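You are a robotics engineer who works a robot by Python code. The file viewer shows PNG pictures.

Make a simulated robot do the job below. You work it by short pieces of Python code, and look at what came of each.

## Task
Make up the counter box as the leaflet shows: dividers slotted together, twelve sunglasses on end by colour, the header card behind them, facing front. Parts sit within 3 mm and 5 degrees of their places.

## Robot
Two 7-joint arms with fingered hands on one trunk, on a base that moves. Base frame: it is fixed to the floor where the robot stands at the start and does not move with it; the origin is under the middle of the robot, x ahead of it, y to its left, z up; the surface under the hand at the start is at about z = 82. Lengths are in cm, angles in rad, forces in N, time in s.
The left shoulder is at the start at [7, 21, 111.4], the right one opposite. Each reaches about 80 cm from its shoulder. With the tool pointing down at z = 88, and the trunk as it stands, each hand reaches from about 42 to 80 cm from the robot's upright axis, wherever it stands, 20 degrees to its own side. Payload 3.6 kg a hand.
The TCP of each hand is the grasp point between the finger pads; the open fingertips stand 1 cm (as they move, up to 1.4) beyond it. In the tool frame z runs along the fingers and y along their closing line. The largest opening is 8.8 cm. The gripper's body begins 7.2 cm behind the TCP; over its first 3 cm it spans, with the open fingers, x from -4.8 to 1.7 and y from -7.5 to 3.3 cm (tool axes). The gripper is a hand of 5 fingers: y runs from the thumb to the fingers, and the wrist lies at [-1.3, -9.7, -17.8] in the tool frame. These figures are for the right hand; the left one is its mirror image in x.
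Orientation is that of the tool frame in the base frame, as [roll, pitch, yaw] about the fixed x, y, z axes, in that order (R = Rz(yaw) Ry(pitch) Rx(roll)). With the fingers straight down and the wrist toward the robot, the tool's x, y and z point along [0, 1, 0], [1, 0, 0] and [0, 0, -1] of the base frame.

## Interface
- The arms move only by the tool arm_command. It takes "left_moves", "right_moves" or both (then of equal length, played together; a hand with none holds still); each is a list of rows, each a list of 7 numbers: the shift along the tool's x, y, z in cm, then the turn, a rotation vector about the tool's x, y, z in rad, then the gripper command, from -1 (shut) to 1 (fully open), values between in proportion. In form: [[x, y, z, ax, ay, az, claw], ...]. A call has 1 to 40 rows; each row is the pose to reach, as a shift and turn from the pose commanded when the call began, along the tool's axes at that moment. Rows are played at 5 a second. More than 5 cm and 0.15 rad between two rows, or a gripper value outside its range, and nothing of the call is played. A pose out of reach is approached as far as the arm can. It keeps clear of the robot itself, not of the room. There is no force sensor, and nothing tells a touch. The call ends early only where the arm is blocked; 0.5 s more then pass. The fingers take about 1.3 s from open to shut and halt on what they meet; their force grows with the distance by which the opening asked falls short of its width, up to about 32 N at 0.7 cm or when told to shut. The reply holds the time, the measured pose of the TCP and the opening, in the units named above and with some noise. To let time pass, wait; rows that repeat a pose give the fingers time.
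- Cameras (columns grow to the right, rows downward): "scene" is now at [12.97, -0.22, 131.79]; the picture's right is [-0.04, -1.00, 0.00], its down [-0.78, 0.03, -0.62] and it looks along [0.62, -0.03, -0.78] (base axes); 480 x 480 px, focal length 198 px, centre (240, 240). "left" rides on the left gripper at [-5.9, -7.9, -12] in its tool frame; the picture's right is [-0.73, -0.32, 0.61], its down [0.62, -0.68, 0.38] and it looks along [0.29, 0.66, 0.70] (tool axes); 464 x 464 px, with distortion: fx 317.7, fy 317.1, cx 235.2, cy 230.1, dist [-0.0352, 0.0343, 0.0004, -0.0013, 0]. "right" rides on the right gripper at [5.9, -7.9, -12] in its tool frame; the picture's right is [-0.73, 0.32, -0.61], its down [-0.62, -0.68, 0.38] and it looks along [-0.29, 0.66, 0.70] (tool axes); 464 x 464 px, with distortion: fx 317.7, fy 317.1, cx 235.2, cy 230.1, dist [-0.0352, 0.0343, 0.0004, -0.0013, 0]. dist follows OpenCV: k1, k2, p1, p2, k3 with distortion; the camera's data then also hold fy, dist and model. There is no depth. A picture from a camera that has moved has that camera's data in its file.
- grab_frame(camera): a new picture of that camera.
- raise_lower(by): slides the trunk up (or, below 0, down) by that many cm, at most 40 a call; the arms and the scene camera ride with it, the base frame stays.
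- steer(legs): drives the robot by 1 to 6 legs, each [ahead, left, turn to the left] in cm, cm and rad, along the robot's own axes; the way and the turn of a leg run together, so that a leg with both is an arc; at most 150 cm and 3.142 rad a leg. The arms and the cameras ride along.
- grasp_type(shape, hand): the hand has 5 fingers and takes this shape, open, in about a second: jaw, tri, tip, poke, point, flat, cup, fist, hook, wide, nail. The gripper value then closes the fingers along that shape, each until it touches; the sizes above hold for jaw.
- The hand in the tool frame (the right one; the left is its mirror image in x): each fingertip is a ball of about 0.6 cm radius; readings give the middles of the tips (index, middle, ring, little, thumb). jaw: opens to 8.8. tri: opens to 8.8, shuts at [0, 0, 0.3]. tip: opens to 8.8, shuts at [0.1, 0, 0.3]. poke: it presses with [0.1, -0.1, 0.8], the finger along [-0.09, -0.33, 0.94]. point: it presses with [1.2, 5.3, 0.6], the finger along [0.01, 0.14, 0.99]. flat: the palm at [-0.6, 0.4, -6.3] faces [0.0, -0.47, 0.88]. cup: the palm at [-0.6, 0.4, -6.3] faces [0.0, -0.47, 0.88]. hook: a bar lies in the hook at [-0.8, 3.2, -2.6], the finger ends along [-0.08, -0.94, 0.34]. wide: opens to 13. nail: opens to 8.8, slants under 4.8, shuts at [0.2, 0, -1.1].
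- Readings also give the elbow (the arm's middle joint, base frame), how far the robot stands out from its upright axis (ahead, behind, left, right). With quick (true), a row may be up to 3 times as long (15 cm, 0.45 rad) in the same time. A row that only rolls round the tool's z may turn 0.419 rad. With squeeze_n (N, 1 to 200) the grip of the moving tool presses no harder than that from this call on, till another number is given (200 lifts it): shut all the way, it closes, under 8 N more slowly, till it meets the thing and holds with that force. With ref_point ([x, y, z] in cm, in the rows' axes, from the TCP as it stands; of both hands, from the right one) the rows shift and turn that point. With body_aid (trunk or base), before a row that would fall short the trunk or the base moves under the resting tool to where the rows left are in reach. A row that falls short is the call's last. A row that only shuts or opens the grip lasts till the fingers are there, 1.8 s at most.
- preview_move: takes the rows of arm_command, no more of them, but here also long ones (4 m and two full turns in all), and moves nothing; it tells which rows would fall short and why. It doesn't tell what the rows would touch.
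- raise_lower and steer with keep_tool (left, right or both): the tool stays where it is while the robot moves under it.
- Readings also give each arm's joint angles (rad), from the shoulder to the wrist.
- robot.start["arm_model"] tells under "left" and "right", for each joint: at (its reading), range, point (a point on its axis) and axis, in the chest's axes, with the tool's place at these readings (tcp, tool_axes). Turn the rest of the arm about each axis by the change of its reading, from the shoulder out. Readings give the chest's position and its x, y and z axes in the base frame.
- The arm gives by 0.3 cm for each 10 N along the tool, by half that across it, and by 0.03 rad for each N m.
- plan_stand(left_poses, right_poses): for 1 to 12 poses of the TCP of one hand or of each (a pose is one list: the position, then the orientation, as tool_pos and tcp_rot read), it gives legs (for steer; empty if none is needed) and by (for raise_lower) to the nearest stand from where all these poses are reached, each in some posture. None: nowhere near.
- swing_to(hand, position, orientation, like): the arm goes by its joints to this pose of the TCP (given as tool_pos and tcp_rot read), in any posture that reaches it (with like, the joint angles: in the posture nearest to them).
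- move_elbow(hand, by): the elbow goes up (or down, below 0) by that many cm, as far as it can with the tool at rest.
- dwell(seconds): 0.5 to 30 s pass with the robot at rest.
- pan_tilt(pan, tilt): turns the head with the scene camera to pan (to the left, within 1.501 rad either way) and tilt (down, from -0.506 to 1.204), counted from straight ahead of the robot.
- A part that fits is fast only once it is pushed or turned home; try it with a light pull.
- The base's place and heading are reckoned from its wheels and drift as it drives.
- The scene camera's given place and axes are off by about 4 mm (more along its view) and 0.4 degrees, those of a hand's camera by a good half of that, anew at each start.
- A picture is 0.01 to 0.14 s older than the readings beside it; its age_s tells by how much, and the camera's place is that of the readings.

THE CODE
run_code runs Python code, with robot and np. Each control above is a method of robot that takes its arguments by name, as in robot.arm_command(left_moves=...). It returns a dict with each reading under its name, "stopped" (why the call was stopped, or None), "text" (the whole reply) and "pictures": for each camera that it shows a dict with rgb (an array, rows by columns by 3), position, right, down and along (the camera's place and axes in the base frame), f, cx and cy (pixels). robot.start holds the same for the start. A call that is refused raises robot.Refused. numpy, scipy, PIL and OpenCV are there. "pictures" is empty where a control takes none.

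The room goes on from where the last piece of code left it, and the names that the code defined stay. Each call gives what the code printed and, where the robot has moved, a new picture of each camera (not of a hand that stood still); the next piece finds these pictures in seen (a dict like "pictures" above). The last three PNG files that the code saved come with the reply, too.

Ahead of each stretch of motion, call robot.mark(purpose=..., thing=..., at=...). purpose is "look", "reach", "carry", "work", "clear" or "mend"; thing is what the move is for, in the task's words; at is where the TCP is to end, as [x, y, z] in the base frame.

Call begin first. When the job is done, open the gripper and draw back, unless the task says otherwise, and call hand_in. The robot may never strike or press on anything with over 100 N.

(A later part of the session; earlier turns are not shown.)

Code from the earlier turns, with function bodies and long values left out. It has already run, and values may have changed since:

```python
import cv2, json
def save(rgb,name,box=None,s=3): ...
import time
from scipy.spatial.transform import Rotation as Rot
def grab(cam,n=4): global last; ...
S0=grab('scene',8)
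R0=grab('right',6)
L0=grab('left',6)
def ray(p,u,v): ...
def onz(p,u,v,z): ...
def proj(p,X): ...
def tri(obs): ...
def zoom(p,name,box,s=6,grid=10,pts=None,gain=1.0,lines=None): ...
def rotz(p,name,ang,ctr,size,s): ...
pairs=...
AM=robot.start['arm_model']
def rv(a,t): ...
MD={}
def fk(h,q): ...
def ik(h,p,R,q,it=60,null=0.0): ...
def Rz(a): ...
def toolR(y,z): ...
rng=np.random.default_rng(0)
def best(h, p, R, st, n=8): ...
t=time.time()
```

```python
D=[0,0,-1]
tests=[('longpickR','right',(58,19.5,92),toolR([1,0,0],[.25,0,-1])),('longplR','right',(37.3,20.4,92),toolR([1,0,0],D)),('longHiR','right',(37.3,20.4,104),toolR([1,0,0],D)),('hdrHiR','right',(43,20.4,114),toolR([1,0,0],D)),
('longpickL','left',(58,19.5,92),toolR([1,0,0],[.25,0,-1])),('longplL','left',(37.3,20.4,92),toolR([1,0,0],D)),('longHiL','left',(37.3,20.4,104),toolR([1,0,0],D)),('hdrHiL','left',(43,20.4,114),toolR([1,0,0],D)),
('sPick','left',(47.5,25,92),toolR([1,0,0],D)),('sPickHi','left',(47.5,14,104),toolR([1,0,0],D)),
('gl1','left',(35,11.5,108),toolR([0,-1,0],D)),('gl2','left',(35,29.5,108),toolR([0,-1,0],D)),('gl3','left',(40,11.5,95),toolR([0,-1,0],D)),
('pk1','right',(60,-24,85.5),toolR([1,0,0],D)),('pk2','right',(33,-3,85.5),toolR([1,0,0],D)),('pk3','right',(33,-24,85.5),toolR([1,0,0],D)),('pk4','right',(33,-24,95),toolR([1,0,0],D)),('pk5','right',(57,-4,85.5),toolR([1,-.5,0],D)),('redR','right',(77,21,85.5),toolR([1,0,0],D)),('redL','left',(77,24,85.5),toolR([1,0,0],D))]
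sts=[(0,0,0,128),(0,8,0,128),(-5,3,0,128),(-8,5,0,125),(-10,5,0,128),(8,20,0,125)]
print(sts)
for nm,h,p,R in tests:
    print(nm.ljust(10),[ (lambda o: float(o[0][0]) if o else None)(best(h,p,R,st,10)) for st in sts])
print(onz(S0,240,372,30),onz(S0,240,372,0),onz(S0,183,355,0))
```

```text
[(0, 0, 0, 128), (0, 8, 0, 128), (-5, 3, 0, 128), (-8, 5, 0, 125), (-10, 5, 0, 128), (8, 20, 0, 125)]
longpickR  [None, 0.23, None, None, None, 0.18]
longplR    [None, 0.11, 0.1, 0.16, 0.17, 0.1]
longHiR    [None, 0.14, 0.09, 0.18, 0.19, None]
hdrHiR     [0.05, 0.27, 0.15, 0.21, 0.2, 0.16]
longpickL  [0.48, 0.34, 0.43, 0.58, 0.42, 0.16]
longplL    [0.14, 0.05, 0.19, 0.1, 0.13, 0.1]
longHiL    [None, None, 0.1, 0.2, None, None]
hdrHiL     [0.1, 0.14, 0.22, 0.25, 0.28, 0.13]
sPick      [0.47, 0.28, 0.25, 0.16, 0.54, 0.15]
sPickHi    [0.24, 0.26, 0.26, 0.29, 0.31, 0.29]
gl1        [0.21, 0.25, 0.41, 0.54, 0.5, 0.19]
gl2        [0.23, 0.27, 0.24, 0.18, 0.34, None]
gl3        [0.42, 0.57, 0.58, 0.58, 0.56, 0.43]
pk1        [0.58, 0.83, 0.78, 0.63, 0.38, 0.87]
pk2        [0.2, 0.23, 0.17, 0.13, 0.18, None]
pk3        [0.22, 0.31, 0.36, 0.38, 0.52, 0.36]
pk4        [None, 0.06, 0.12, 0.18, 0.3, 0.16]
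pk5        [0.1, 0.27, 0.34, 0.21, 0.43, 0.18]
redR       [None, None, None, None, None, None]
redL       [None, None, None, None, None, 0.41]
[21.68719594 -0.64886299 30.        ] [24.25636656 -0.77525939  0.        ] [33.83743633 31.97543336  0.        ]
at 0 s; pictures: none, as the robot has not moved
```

```python
Z0={h:fk(h,np.zeros(7)) for h in MD}
def wrap(a): return (a+np.pi)%(2*np.pi)-np.pi
def ika(h,p,R,npsi=48):
    """all solutions in chest frame -> array q (n,7), elbow (n,3), wrist"""
    p0,R0_,pts,axs=Z0[h]; sg=1 if h=='left' else -1
    Sh=pts[1]; Rw=R@R0_.T; W=p-Rw@(p0-pts[5]); d=W-Sh; L=np.linalg.norm(d)
    a=pts[3]-Sh; b=pts[5]-pts[3]; a[1]=0;b[1]=0; la,lb=np.linalg.norm(a),np.linalg.norm(b)
    c=(L*L-la*la-lb*lb)/(2*la*lb)
    if abs(c)>1: return np.zeros((0,7)),np.zeros((0,3)),W
    off=np.arccos(a@b/la/lb); q4=np.arccos(c)+off
    R4=rv([0,-1,0],q4); w0=a+R4@b; w0/=np.linalg.norm(w0); dn=d/L
    A=np.c_[w0,[0,1,0],np.cross(w0,[0,1,0])]
    n1=np.cross(dn,[0.01,0.013,1]);n1/=np.linalg.norm(n1);n2=np.cross(dn,n1)
    ps=np.linspace(0,2*np.pi,npsi,endpoint=False)
    N=np.cos(ps)[:,None]*n1+np.sin(ps)[:,None]*n2
    B=np.stack([np.tile(dn,(npsi,1)),N,np.cross(dn,N)],2)
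    Rs=B@A.T
    E=Sh+Rs@a
    e1=Rot.from_matrix(Rs).as_euler('YXZ'); e2=Rot.from_matrix(np.transpose(Rs@R4,(0,2,1))@Rw).as_euler('ZYZ')
    Q=[];EE=[]
    for f1 in (0,1):
        s=e1 if not f1 else np.c_[e1[:,0]+np.pi,np.pi-e1[:,1],e1[:,2]+np.pi]
        for f2 in (0,1):
            w=e2 if not f2 else np.c_[e2[:,0]+np.pi,-e2[:,1],e2[:,2]+np.pi]
            Q.append(wrap(np.c_[-s[:,0],sg*s[:,1],sg*s[:,2],np.full(npsi,q4),sg*w[:,0],-w[:,1],sg*w[:,2]]));EE.append(E)
    return np.concatenate(Q),np.concatenate(EE),W
import warnings; warnings.filterwarnings('ignore')
def margins(h,Q):
    lim=MD[h]['lim']; return np.minimum(Q-lim[:,0],lim[:,1]-Q).min(1)
def besta(h,p,R,st,sign6=0):
    Rb=Rz(st[2]); o=np.array([st[0]+.25,st[1]+.1,st[3]])
    Q,E,W=ika(h,Rb.T@(np.array(p,float)-o),Rb.T@R)
    if len(Q)==0: return -9,None,None
    m=margins(h,Q)
    if sign6: m[np.sign(Q[:,5])!=sign6]=-9
    i=m.argmax(); return round(float(m[i]),2),Q[i].round(2),(Rb@E[i]+o).round(0)
for h in MD:
    p,R,_,_=fk(h,MD[h]['q0']); Q,E,W=ika(h,p,R,360); i=np.abs(Q-MD[h]['q0']).sum(1).argmin(); print(Q[i].round(2),MD[h]['q0'].round(2))
sts=[(0,0,0,128),(0,0,0,138),(-5,3,0,128),(-8,5,0,125),(-10,5,0,128),(-12,3,0,120),(-12,3,0,125),(-15,0,0,111),(8,20,0,125)]
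print(sts)
for nm,h,p,R in tests:
    print(nm.ljust(10),[besta(h,p,R,st)[0] for st in sts])
```

```text
[-0.1   2.15  0.54  1.85  1.91 -1.19  0.57] [-0.1   2.15  0.54  1.85  1.91 -1.19  0.57]
[ 2.05  0.64 -1.65  1.73 -1.73  1.42 -2.03] [ 2.05  0.63 -1.66  1.73 -1.73  1.41 -2.03]
[(0, 0, 0, 128), (0, 0, 0, 138), (-5, 3, 0, 128), (-8, 5, 0, 125), (-10, 5, 0, 128), (-12, 3, 0, 120), (-12, 3, 0, 125), (-15, 0, 0, 111), (8, 20, 0, 125)]
longpickR  [0.01, -9, -0.03, 0.01, -9, -9, -9, -9, 0.18]
longplR    [-0.01, 0.04, 0.08, 0.16, 0.17, 0.15, 0.15, 0.07, 0.07]
longHiR    [0.01, -0.01, 0.11, 0.19, 0.18, 0.16, 0.16, 0.07, -0.0]
hdrHiR     [0.08, 0.04, 0.17, 0.2, 0.21, 0.13, 0.15, -9, 0.15]
longpickL  [0.54, 0.68, 0.6, 0.62, 0.68, 0.68, 0.71, 0.69, 0.17]
longplL    [0.13, 0.35, 0.28, 0.31, 0.37, 0.37, 0.38, 0.35, 0.08]
longHiL    [-0.09, 0.08, 0.09, 0.19, 0.28, 0.33, 0.34, 0.35, -0.02]
hdrHiL     [0.09, 0.11, 0.29, 0.32, 0.34, 0.32, 0.36, 0.32, 0.13]
sPick      [0.47, 0.63, 0.53, 0.51, 0.57, 0.54, 0.6, 0.5, 0.17]
sPickHi    [0.29, 0.34, 0.34, 0.4, 0.39, 0.42, 0.42, 0.43, 0.31]
gl1        [0.2, 0.29, 0.4, 0.53, 0.62, 0.49, 0.54, 0.32, 0.19]
gl2        [0.4, 0.46, 0.53, 0.44, 0.39, 0.32, 0.32, 0.07, -0.1]
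gl3        [0.53, 0.75, 0.67, 0.64, 0.65, 0.57, 0.62, 0.42, 0.43]
pk1        [0.73, 0.92, 0.85, 0.85, 0.44, 0.65, 0.32, 0.54, 0.96]
pk2        [0.24, 0.43, 0.22, 0.16, 0.24, 0.25, 0.24, 0.29, -0.02]
pk3        [0.22, 0.57, 0.36, 0.38, 0.52, 0.37, 0.48, 0.32, 0.36]
pk4        [-0.05, 0.24, 0.12, 0.17, 0.29, 0.23, 0.29, 0.29, 0.16]
pk5        [0.3, 0.4, 0.4, 0.42, 0.45, 0.42, 0.33, 0.24, 0.26]
redR       [-9, -9, -9, -9, -9, -9, -9, -9, -9]
redL       [-9, -9, -9, -9, -9, -9, -9, -9, 0.42]
at 0 s; pictures: none, as the robot has not moved
```

```python
def E2R(e): return Rot.from_euler('xyz',e).as_matrix()
def R2E(R): return Rot.from_matrix(R).as_euler('xyz')
ST=dict(r=robot.start); GR=dict(left=8.8,right=8.8); CMD={}
def upd(r,sync=False):
    if 'left_tool_pos' in r: ST['r']=r
    if r.get('stopped'): print('STOPPED',r['stopped'])
    if sync:
        for h in ('left','right'): CMD[h]=pose(h)
    return r
def pose(h):
    r=ST['r']; return np.array(r[h+'_tool_pos'],float),E2R(r[h+'_tcp_rot'])
def info(h=None):
    r=ST['r']
    for k in ([h] if h else ['left','right']):
        print(k,r[k+'_tool_pos'],r[k+'_tcp_rot'],'w',r[k+'_width'],'q',np.round(r[k+'_joint angles'],2).tolist(),'elb',r[k+'_elbow'])
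    print('clock',r['clock'],'chest',r['chest position'],r['robot x, y, heading'])
robot.mark(purpose='reach',thing='long divider',at=[38,36,133])
upd(robot.steer(legs=[[-9,4,0]]))
r=upd(robot.raise_lower(by=15),True); print(r['text'])
```

```text
clock: 4.3
left_tool_pos: [38.09, 36.18, 133.03]
left_tcp_rot: [-3.139, 0.002, 1.572]
left_width: 8.78
left_shape: jaw
left_fingertips: [[-0.51, 4.86, 0.22], [0.86, 5.02, 0.27], [2.29, 5.04, -0.04], [3.64, 4.81, -1.61], [0.0, -4.96, 0.07]]
left_joint angles: [-0.106, 2.159, 0.539, 1.845, 1.918, -1.189, 0.569]
left_elbow: [2.48, 49.65, 144.2]
right_tool_pos: [46.78, -7.07, 125.63]
right_tcp_rot: [-3.138, 0.001, 1.571]
right_width: 8.78
right_shape: jaw
right_fingertips: [[0.53, 4.88, 0.23], [-0.94, 4.95, 0.36], [-2.31, 5.03, 0.0], [-3.59, 4.79, -1.58], [0.02, -4.99, 0.13]]
right_joint angles: [2.056, 0.634, -1.655, 1.726, -1.728, 1.415, -2.032]
right_elbow: [21.51, -32.84, 138.27]
trunk travel left (down, up): [-80.0, 14.0]
robot x, y, heading: [-9.05, 3.81, 0.001]
stands out: [62.2, 26.7, 53.6, 43.3]
chest position: [-8.36, 4.06, 126.21]
chest axes: [[1.0, 0.001, -0.0027], [-0.001, 1.0, -0.0007], [0.0027, 0.0007, 1.0]]
head pan, tilt: [-0.04, 0.895]
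at 4 s; pictures: scene, right, left
```

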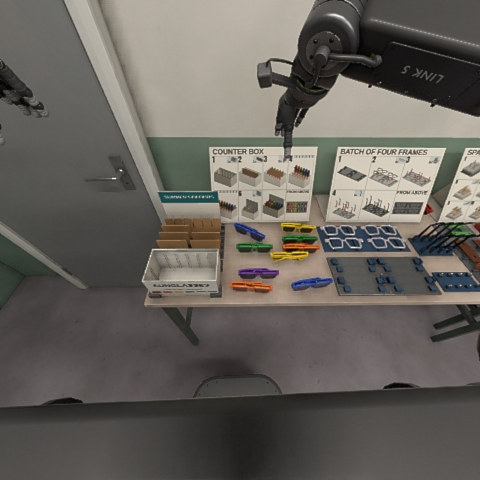

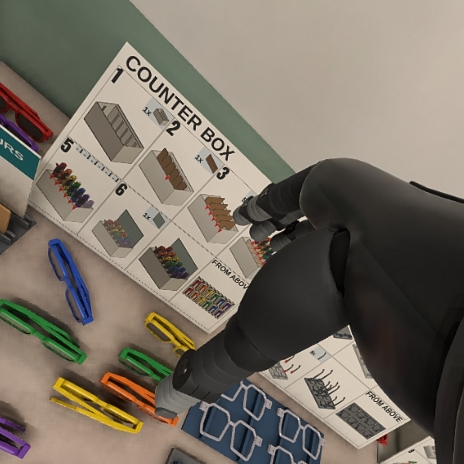

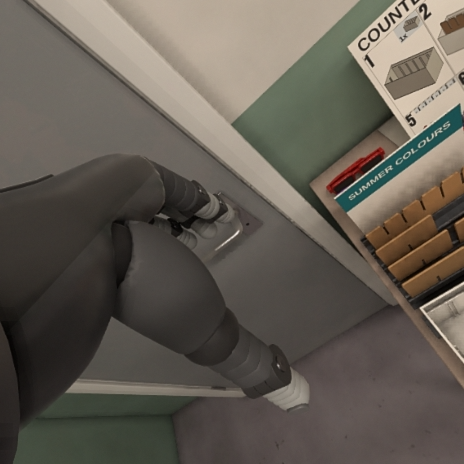

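```python
S1=grab('scene',8); R1=grab('right',6); L1=grab('left',6)
zoom(R1,'a.png',(0,50,130,260),5.5,gain=1.3)
zoom(L1,'b.png',(290,100,464,400),4,grid=20,gain=1.3)
zoom(R1,'c.png',(0,220,260,464),4.5,grid=20,gain=1.2)
print(onz(R1,50,135,86),onz(R1,0,85,86),onz(R1,35,148,86),onz(R1,0,118,86))
```

```text
[75.85473923 16.66960925 86.        ] [77.54988661 27.28342768 86.        ] [71.89355565 16.31723609 86.        ] [72.3820374  22.87305032 86.        ]
at 4 s; pictures: a.png, b.png, c.png
```

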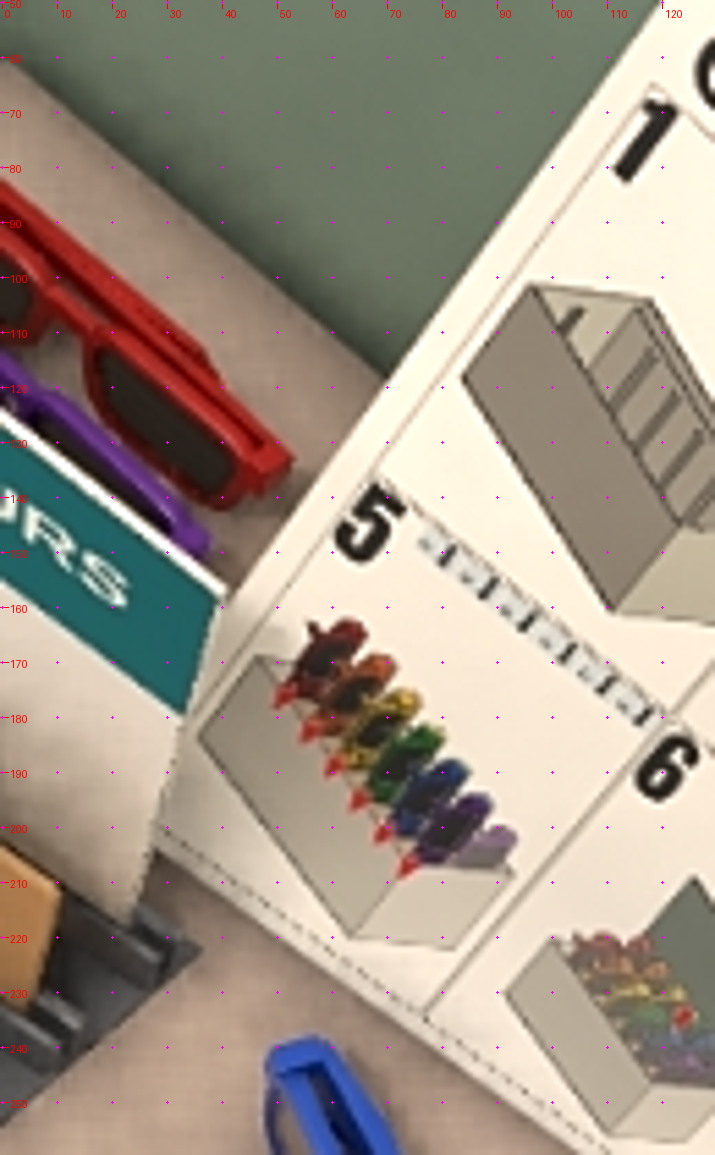

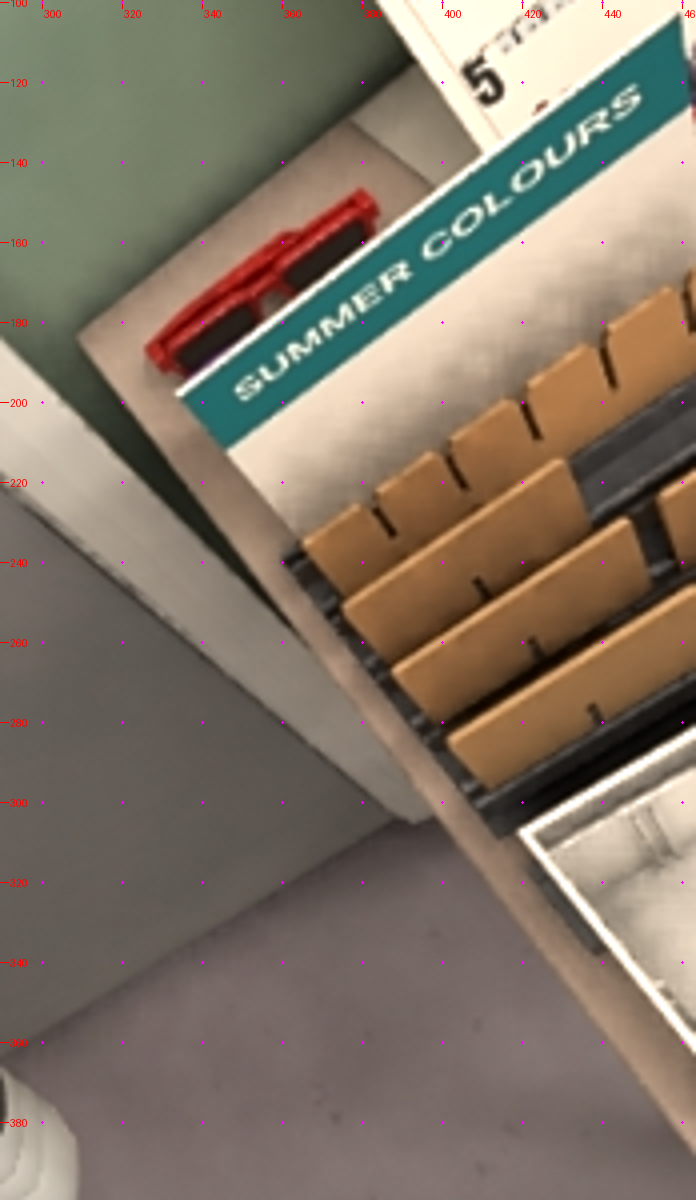

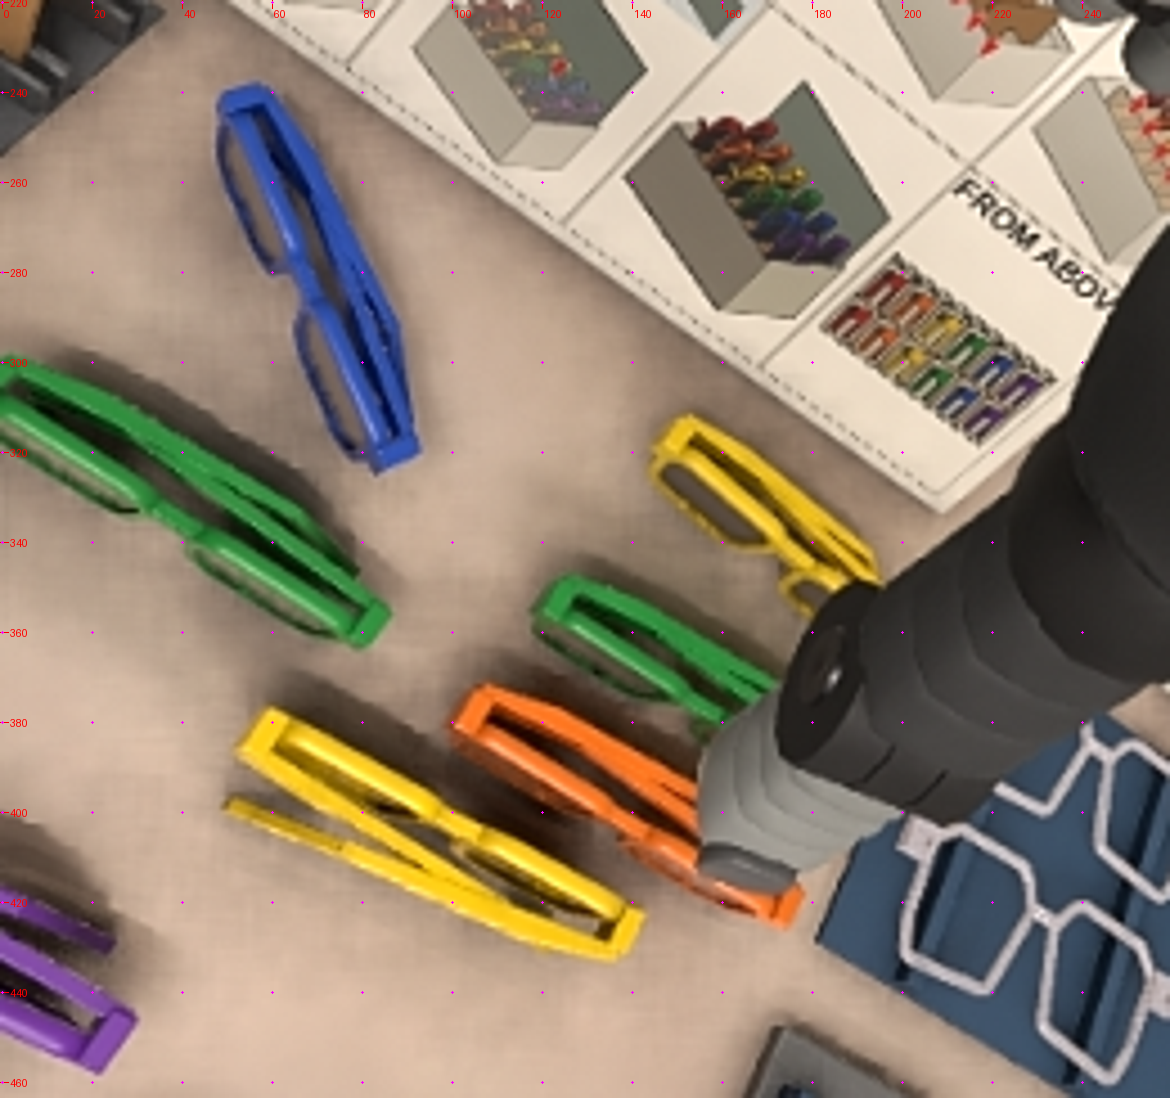

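```python
def logR(R): return Rot.from_matrix(R).as_rotvec()
def expR(w): return Rot.from_rotvec(w).as_matrix()
def ortho(M):
    U,_,V=np.linalg.svd(M); return U@V
def traj(start,w0,wps,v=18,om=0.62,win=0.5,wait=0.0):
    """wps: dicts p,R,w (opening set at the start of this leg),v,T. returns list of (p,R,w) at 0.2 s"""
    ts=[0.0];Ps=[start[0]];Rs=[start[1]];Ws=[w0]
    if wait: ts.append(wait);Ps.append(Ps[0]);Rs.append(Rs[0]);Ws.append(w0)
    for k in wps:
        p=np.array(k.get('p',Ps[-1]),float);R=k.get('R',Rs[-1])
        T=max(np.linalg.norm(p-Ps[-1])/k.get('v',v),np.linalg.norm(logR(Rs[-1].T@R))/k.get('om',om),k.get('T',0.01))
        ts.append(ts[-1]+T);Ps.append(p);Rs.append(R);Ws.append(k.get('w',Ws[-1]))
    ts=np.array(ts)
    def at(t):
        t=min(max(t,0),ts[-1]); i=min(max(np.searchsorted(ts,t),1),len(ts)-1); s=(t-ts[i-1])/(ts[i]-ts[i-1])
        return Ps[i-1]+s*(Ps[i]-Ps[i-1]),Rs[i-1]@expR(s*logR(Rs[i-1].T@Rs[i])),Ws[i]
    n=max(1,int(np.ceil((ts[-1]+win)/0.2-1e-6))); dt=(ts[-1]+win)/n; out=[]
    for k in range(1,n+1):
        ss=[at(k*dt-x) for x in np.linspace(0,win,9)]
        out.append((np.mean([s[0] for s in ss],0),ortho(np.mean([s[1] for s in ss],0)),at(k*dt-win/2)[2]))
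    out[-1]=(Ps[-1],Rs[-1],Ws[-1])
    return out
def rows_of(base,tr):
    p0,R0=base
    return [[*map(float,R0.T@(p-p0)),*map(float,logR(R0.T@R)),float(np.clip(2*w/8.8-1,-1,1))] for p,R,w in tr]
def mk(left=None,right=None,**kw):
    T={}
    for h,w in (('left',left),('right',right)):
        if w is not None: T[h]=traj(CMD[h],GR[h],w,**kw)
    n=max(len(t) for t in T.values())
    for h in T: T[h]=T[h]+[T[h][-1]]*(n-len(T[h]))
    return T
def preview(T):
    n=len(next(iter(T.values()))); idx=list(range(n)) if n<=40 else np.linspace(0,n-1,40).round().astype(int)
    r=robot.preview_move(**{h+'_moves':rows_of(CMD[h],[T[h][i] for i in idx]) for h in T}); print(n,'rows:',r['text'][:900]); return r
def play(T,squeeze=None,verbose=True):
    n=len(next(iter(T.values()))); i=0
    while i<n:
        j=min(n,i+40)
        for h in T:   # keep each call's turn under 2.9 rad
            for k in range(i,j):
                if np.linalg.norm(logR(CMD[h][1].T@T[h][k][1]))>2.9: j=min(j,k); break
        kw={h+'_moves':rows_of(CMD[h],T[h][i:j]) for h in T}
        if squeeze: kw['squeeze_n']=squeeze
        r=upd(robot.arm_command(**kw))
        for h in T: CMD[h]=(T[h][j-1][0].copy(),T[h][j-1][1].copy()); GR[h]=T[h][j-1][2]
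        bad=r.get('stopped')
        for h in T:
            p,R=pose(h); e=p-CMD[h][0]; ea=logR(R@CMD[h][1].T)
            if verbose: print(h,'at',p.round(2),'err',e.round(2),ea.round(3),'w',r[h+'_width'],'q',np.round(r[h+'_joint angles'],2).tolist())
            if np.linalg.norm(e)>1.5: bad=True
        if bad:
            print(r['text'][:600]); upd(r,True); raise RuntimeError('move fell short')
        i=j
    return r
def go(left=None,right=None,squeeze=None,**kw): return play(mk(left,right,**kw),squeeze)
def Rdown(yaw=0,tilt=0):
    # yaw: direction of tool y (thumb->fingers) from +x; tilt>0 leans the hand toward the thumb side
    return Rz(yaw)@toolR([1,0,0],[np.sin(tilt),0,-np.cos(tilt)])
STN=(-8.6,3.9,0,126.2)
for yaw in (0.6,0.9,1.2,1.57):
    print(yaw,besta('right',(40,-4,108),Rdown(yaw),STN,1),besta('right',(40,-4,108),Rdown(yaw),STN,-1))
print(besta('left',(60,28,122),Rdown(0,0),STN,-1),besta('left',(57,20,95),Rdown(0,.25),STN,-1))
T=mk(left=[dict(p=(60,28,122),R=Rdown(-0.03,0),w=1.7)],right=[dict(p=(40,-4,108),R=Rdown(1.2))])
r=preview(T); print(r.keys())
```

```text
0.6 (0.42, array([ 2.02,  0.73, -2.12,  2.09, -1.94,  0.75, -2.18]), array([ 21., -36., 136.])) (0.42, array([ 2.02,  0.73, -2.12,  2.09,  1.2 , -0.75,  0.96]), array([ 21., -36., 136.]))
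0.9 (0.26, array([ 2.14,  0.69, -2.28,  2.01, -1.56,  0.49, -2.74]), array([ 21., -35., 138.])) (0.5, array([ 1.89,  0.8 , -1.97,  2.01,  1.47, -0.72,  0.38]), array([ 21., -37., 132.]))
1.2 (0.23, array([ 2.11,  0.68, -2.28,  1.9 , -1.02,  0.5 ,  2.77]), array([ 21., -35., 138.])) (0.6, array([ 1.73,  0.82, -1.78,  1.9 ,  1.75, -0.81, -0.18]), array([ 21., -38., 129.]))
1.57 (0.56, array([ 1.84,  0.73, -1.94,  1.74, -0.93,  0.86,  2.31]), array([ 23., -35., 132.])) (0.56, array([ 1.84,  0.73, -1.94,  1.74,  2.21, -0.86, -0.83]), array([ 23., -35., 132.]))
(0.4, array([ 2.07,  0.57, -2.05,  1.11,  1.72, -1.01,  0.53]), array([ 23.,  39., 138.])) (0.61, array([ 1.44,  0.62, -1.91,  1.49,  0.47, -0.8 ,  1.52]), array([ 25.,  40., 122.]))
13 rows: right hand would fall short: row 10, 11, 12, 13 (row 10: joint 7 at its end (1 is at the shoulder); short by 0.3 cm and 0.017 rad; another posture of the arm reaches the last pose; with body_aid the robot looks for a place from which the rows are in reach)
left fingertips at the last pose, as now bent (base frame): [[64.8, 27.2, 121.9], [64.9, 28.6, 121.8], [65.0, 30.0, 122.1], [64.8, 31.3, 123.7], [54.9, 28.0, 122.0]]
right fingertips at the last pose, as now bent (base frame): [[41.3, 0.6, 107.9], [42.6, 0.2, 107.8], [43.9, -0.3, 108.2], [45.1, -0.9, 109.8], [38.2, -8.8, 108.0]]
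dict_keys(['stopped', 'text', 'right hand would fall short', 'left fingertips at the last pose, as now bent (base frame)', 'right fingertips at the last pose, as now bent (base frame)', 'pictures'])
at 4 s; pictures: scene
```

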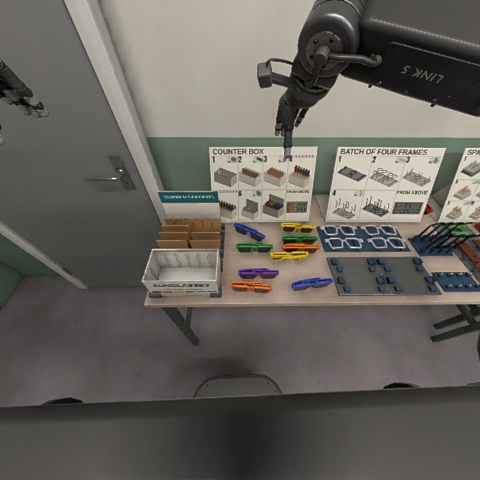

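```python
def chest():
    r=ST['r']; return np.array(r['chest position'],float),np.array(r['chest axes'],float).T
def fkw(h,q):
    o,Rc=chest(); p,R,pts,axs=fk(h,q); return o+Rc@p,Rc@R,pts@Rc.T+o
def qnow(h): return np.array(ST['r'][h+'_joint angles'],float)
print(fkw('left',qnow('left'))[0],pose('left')[0])
for h,q1 in (('right',[1.73,0.82,-1.78,1.9,1.75,-0.81,-0.18]),('left',[2.0,0.58,-2.05,1.11,1.6,-1.01,0.6])):
    for s in np.linspace(0,1,7):
        p,R,pts=fkw(h,qnow(h)*(1-s)+s*np.array(q1)); print(h,p.round(0),pts[3].round(0),pts[5].round(0))
```

```text
[ 38.02487193  36.0778178  133.14005835] [ 38.09  36.18 133.03]
right [ 47.  -7. 126.] [ 22. -33. 138.] [ 37.  -8. 144.]
right [ 40.   4. 125.] [ 22. -34. 137.] [ 38.  -9. 141.]
right [ 38.   9. 132.] [ 22. -34. 135.] [ 38. -10. 138.]
right [ 45.   8. 136.] [ 22. -35. 134.] [ 39. -11. 135.]
right [ 52.   3. 131.] [ 22. -36. 132.] [ 39. -12. 132.]
right [ 51.  -2. 118.] [ 22. -37. 131.] [ 38. -13. 129.]
right [ 40.  -4. 108.] [ 21. -38. 129.] [ 38. -14. 126.]
left [ 38.  36. 133.] [  3.  50. 144.] [ 28.  37. 151.]
left [ 38.  48. 130.] [ -1.  54. 137.] [ 26.  52. 146.]
left [ 40.  52. 121.] [  0.  56. 129.] [ 28.  58. 137.]
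left [ 45.  47. 113.] [  6.  55. 123.] [ 35.  56. 128.]
left [ 51.  38. 110.] [ 14.  51. 123.] [ 43.  48. 126.]
left [ 56.  31. 111.] [ 21.  46. 128.] [ 49.  38. 129.]
left [ 61.  30. 118.] [ 24.  40. 136.] [ 51.  30. 136.]
at 4 s; pictures: none, as the robot has not moved
```

```python
def pv(h,poses):
    # coarse preview through a list of (p,R)
    tr=[(np.array(p,float),R,GR[h]) for p,R in poses]
    r=robot.preview_move(**{h+'_moves':rows_of(CMD[h],tr)}); print(r['text'].split('\n')[0][:700]); return r
pv('left',[((60,28,122),Rdown(0)),((57,20,100),Rdown(0,.25)),((58,20,92),Rdown(0,.25)),((57,20,105),Rdown(0,.1)),((37.3,20.4,105),Rdown()),((37.3,20.4,92),Rdown()),((37.3,20.4,100),Rdown()),((47.5,25,98),Rdown()),((47.5,25,92),Rdown()),((47.5,25,104),Rdown()),((37.3,27,104),Rdown(-1.6)),((37.3,27,93),Rdown(-1.6))]);
```

```text
left hand would fall short: row 2, 3, 4, 6, 9, 12 (row 2: joint 1, 2 at its end (1 is at the shoulder); short by 8.9 cm and 0.087 rad; another posture of the arm reaches the last pose; with body_aid the robot looks for a place from which the rows are in reach)
at 4 s; pictures: scene
```

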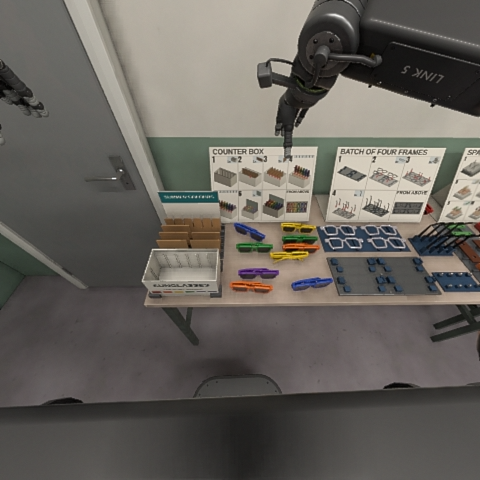

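```python
def swing(h,p,R,like):
    r=upd(robot.swing_to(hand=h,position=[float(x) for x in p],orientation=[float(x) for x in R2E(R)],like=[float(x) for x in like]))
    CMD[h]=(np.array(p,float),R); info(h); return r
m,q,e=besta('left',(61,35,117),Rdown(0),STN,-1); print(m,q,e)
robot.mark(purpose='reach',thing='long divider',at=[61,35,117])
swing('left',(61,35,117),Rdown(0),q)
robot.mark(purpose='look',thing='grooves of the box',at=[40,-4,108])
swing('right',(40,-4,108),Rdown(1.3),[1.73,0.82,-1.78,1.9,1.85,-0.81,-0.3])
S2=grab('scene',6); R2=grab('right',6); L2=grab('left',6)
zoom(R2,'a.png',(0,0,464,464),2.4,grid=20,gain=1.1)
zoom(L2,'b.png',(264,100,464,464),3.3,grid=20,gain=1.3)
```

```text
0.47 [ 1.98  0.66 -2.1   1.04  1.77 -0.9   0.36] [ 23.  42. 135.]
left [61.04, 35.04, 117.03] [-3.139, 0.007, 1.569] w 8.78 q [1.98, 0.67, -2.09, 1.05, 1.76, -0.91, 0.36] elb [22.21, 42.03, 135.52]
clock 8.9 chest [-8.42, 3.92, 126.43] [-9.05, 3.81, 0.001]
right [40.06, -4.02, 107.94] [3.141, -0.001, 2.87] w 8.8 q [1.68, 0.81, -1.71, 1.87, 1.82, -0.87, -0.33] elb [21.25, -37.27, 128.14]
clock 13.5 chest [-8.42, 4.03, 126.01] [-9.05, 3.81, 0.001]
at 13 s; pictures: scene, right, left, a.png, b.png
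```

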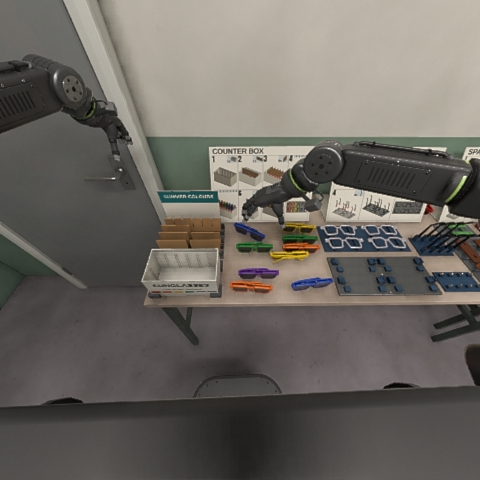

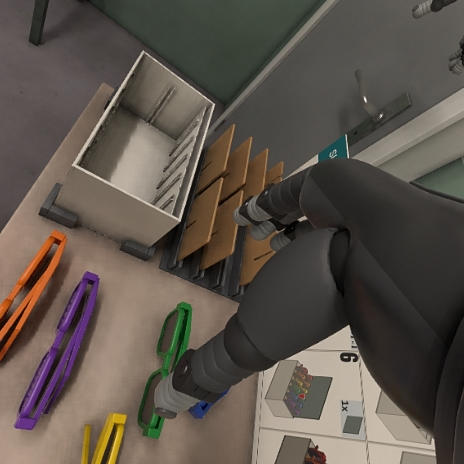

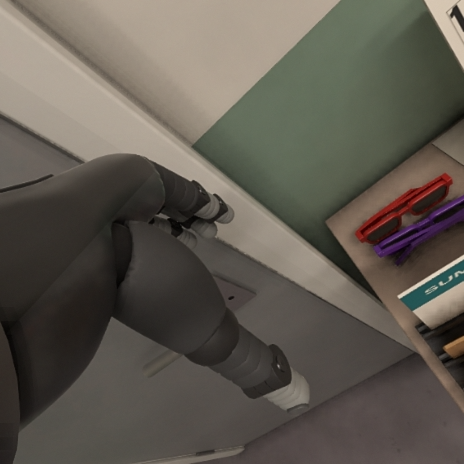

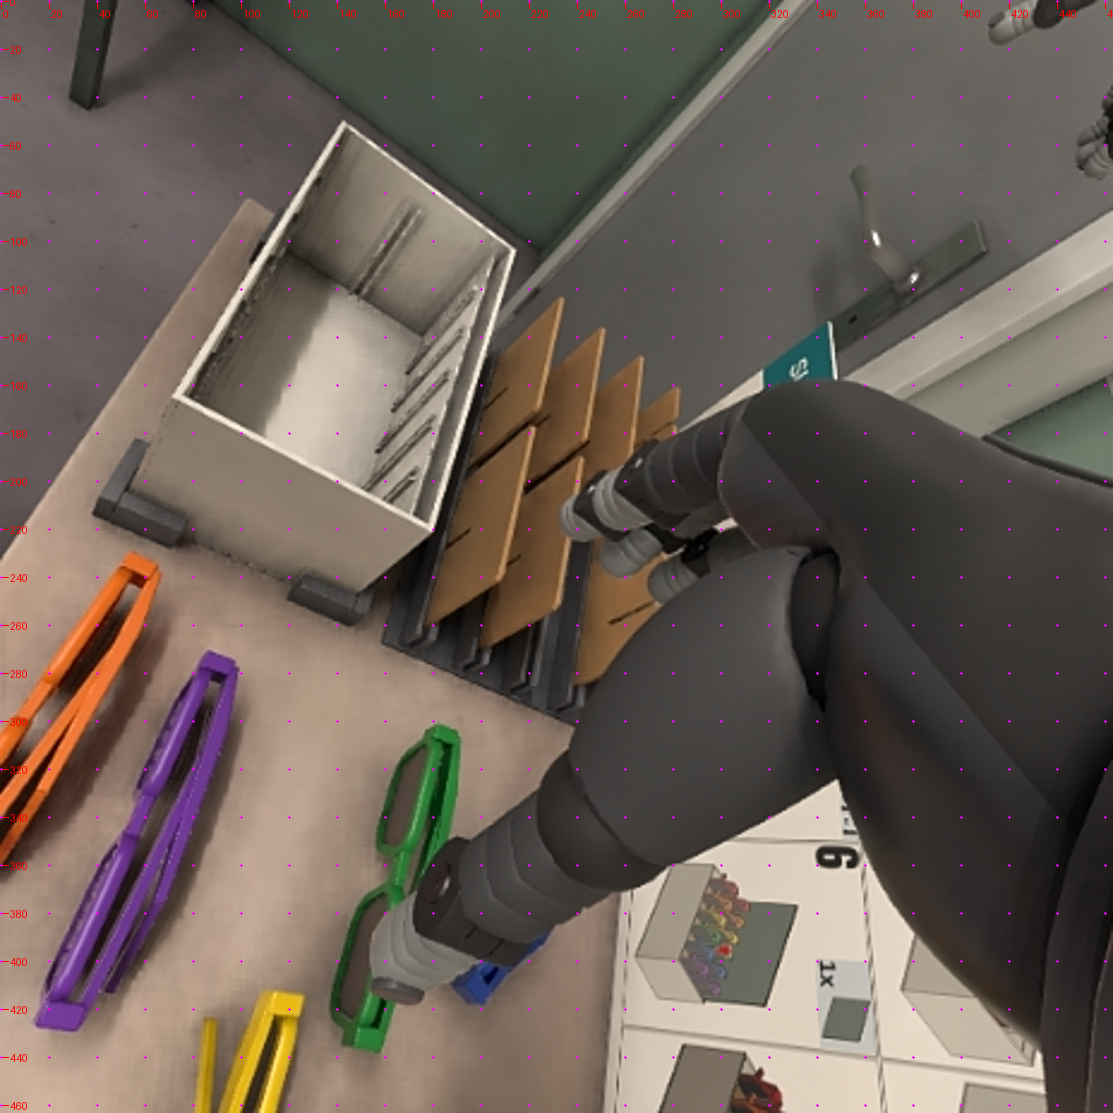

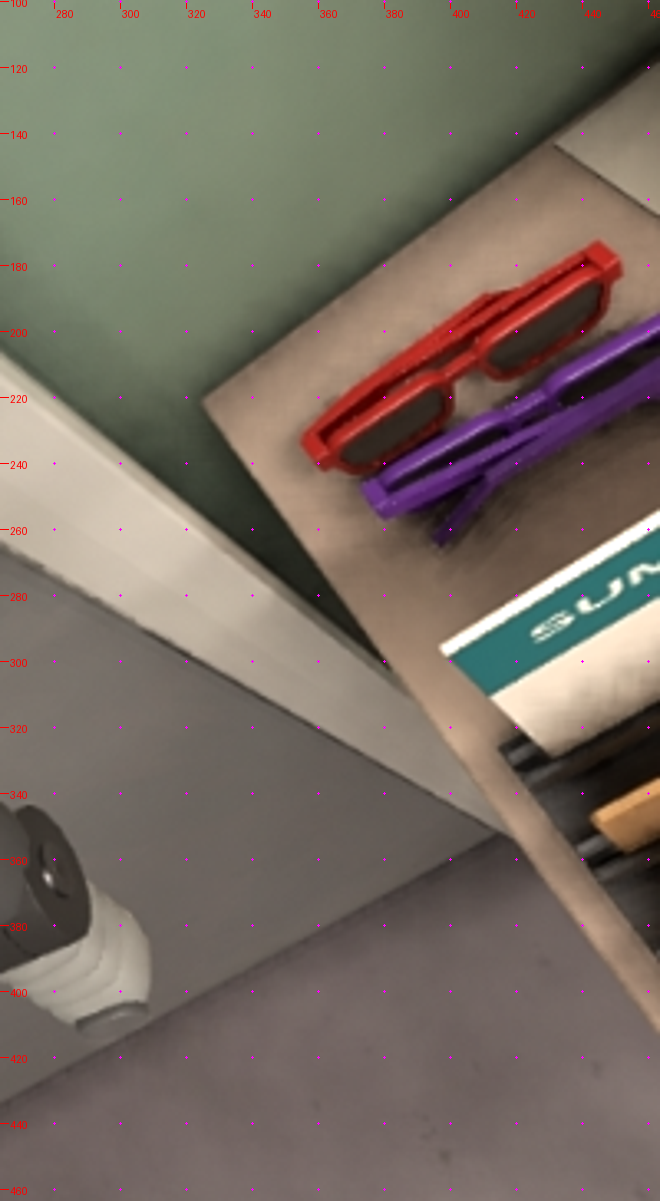

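```python
zoom(S1,'a.png',(320,135,480,315),6,gain=1.1)
zoom(R1,'b.png',(330,380,464,464),7,gain=1.3)
zoom(R2,'c.png',(60,40,230,250),5.5,gain=1.1)
print(onz(S1,430,210,85),onz(R1,383,440,85))
```

```text
[ 67.08171701 -84.58520936  85.        ] [ 66.83762736 -83.9679992   85.        ]
at 13 s; pictures: a.png, b.png, c.png
```

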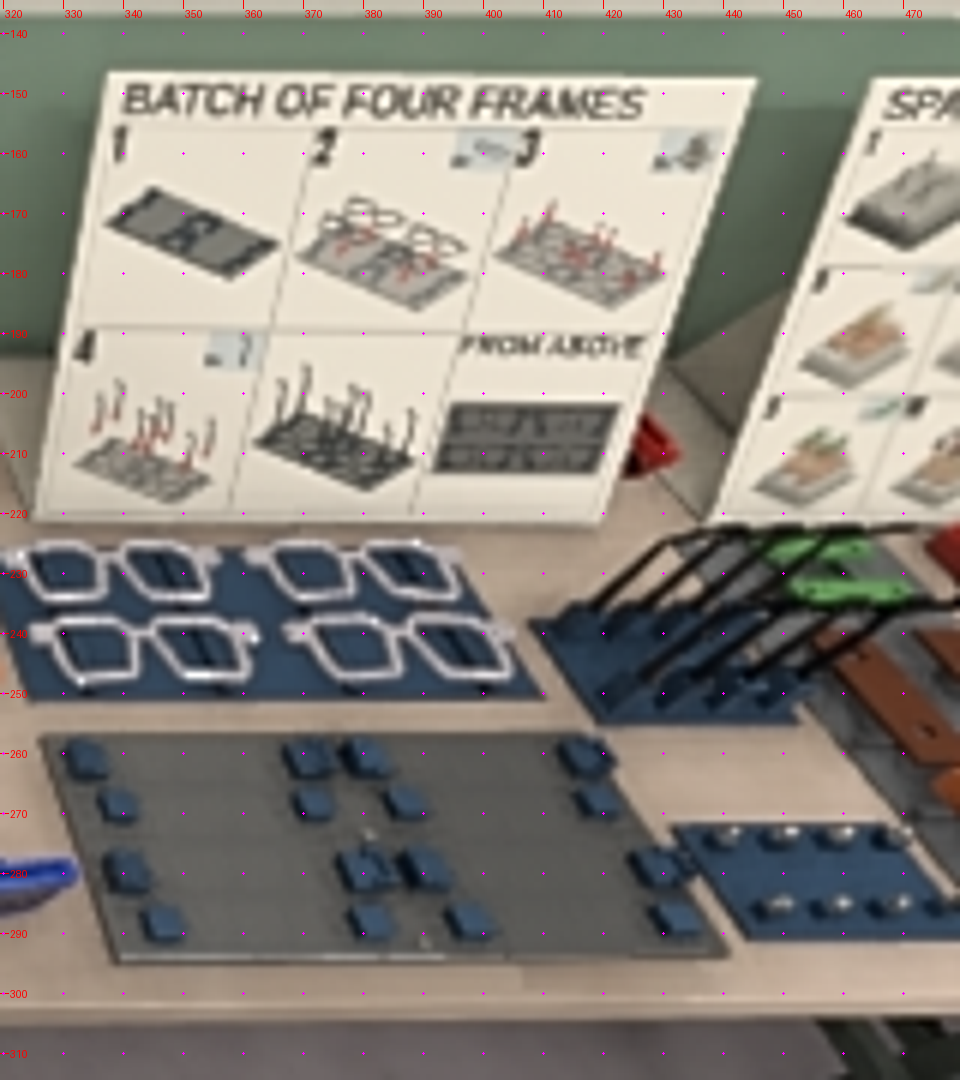

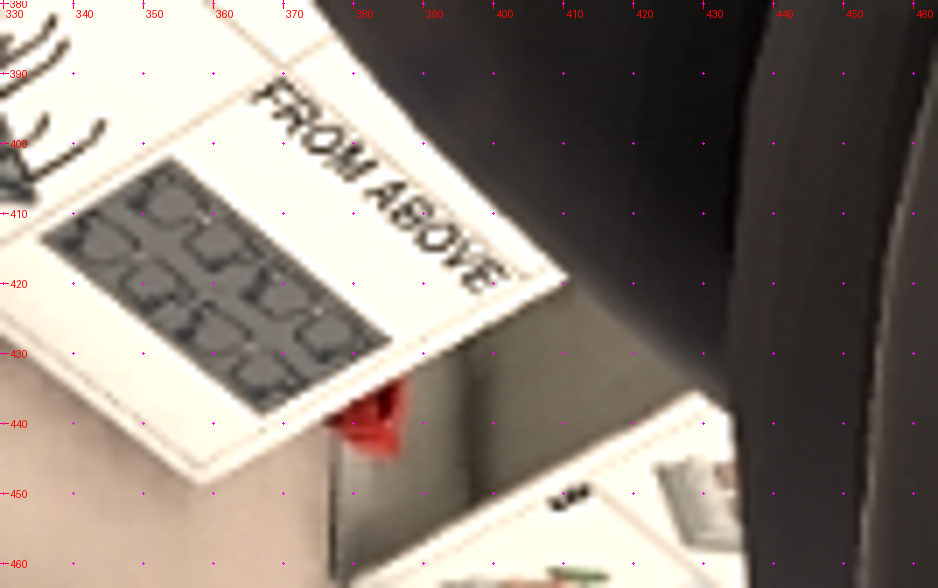

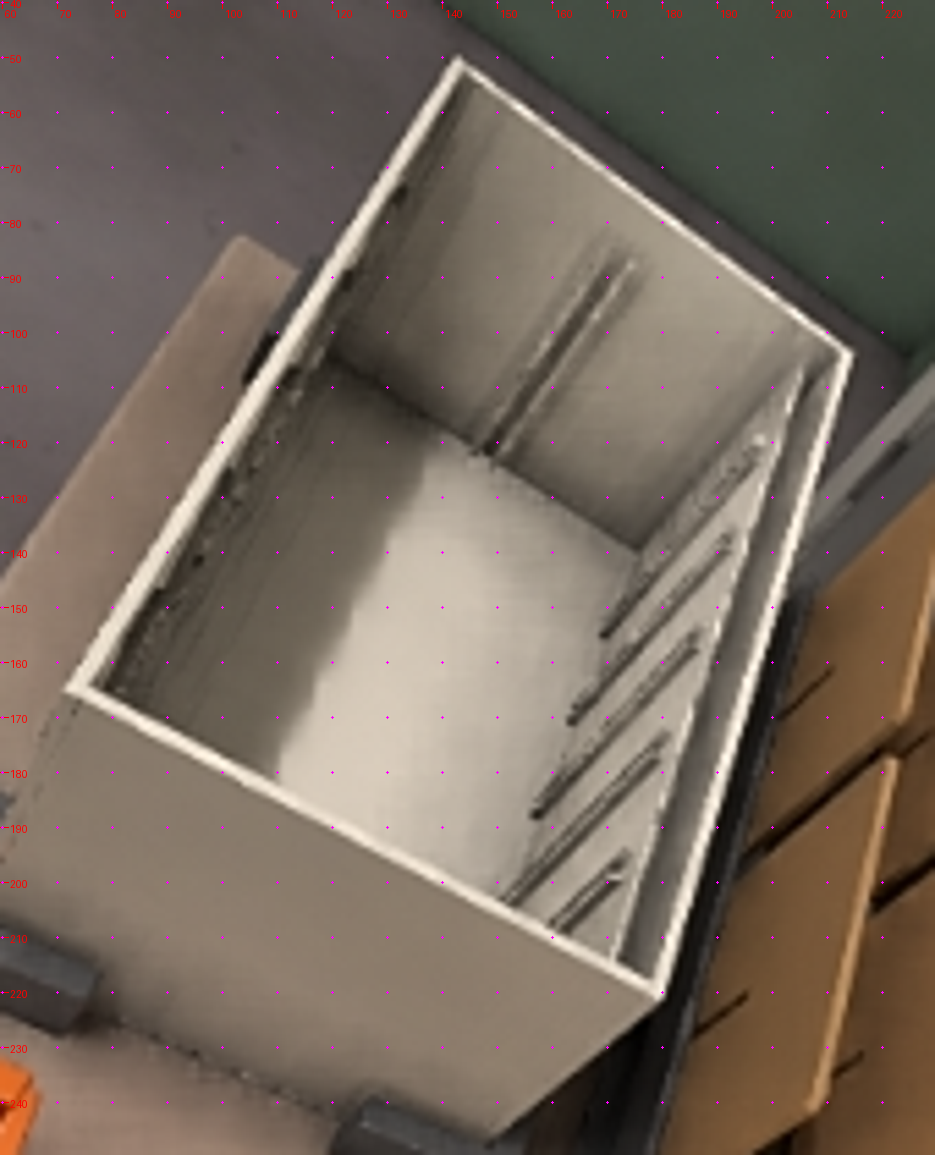

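```python
zoom(R2,'a.png',(150,110,360,310),5.5,gain=1.25)
zoom(L2,'b.png',(384,250,464,400),7,gain=1.3)
zoom(S1,'c.png',(135,180,235,310),8.5,gain=1.1)
```

```text
at 13 s; pictures: a.png, b.png, c.png
```

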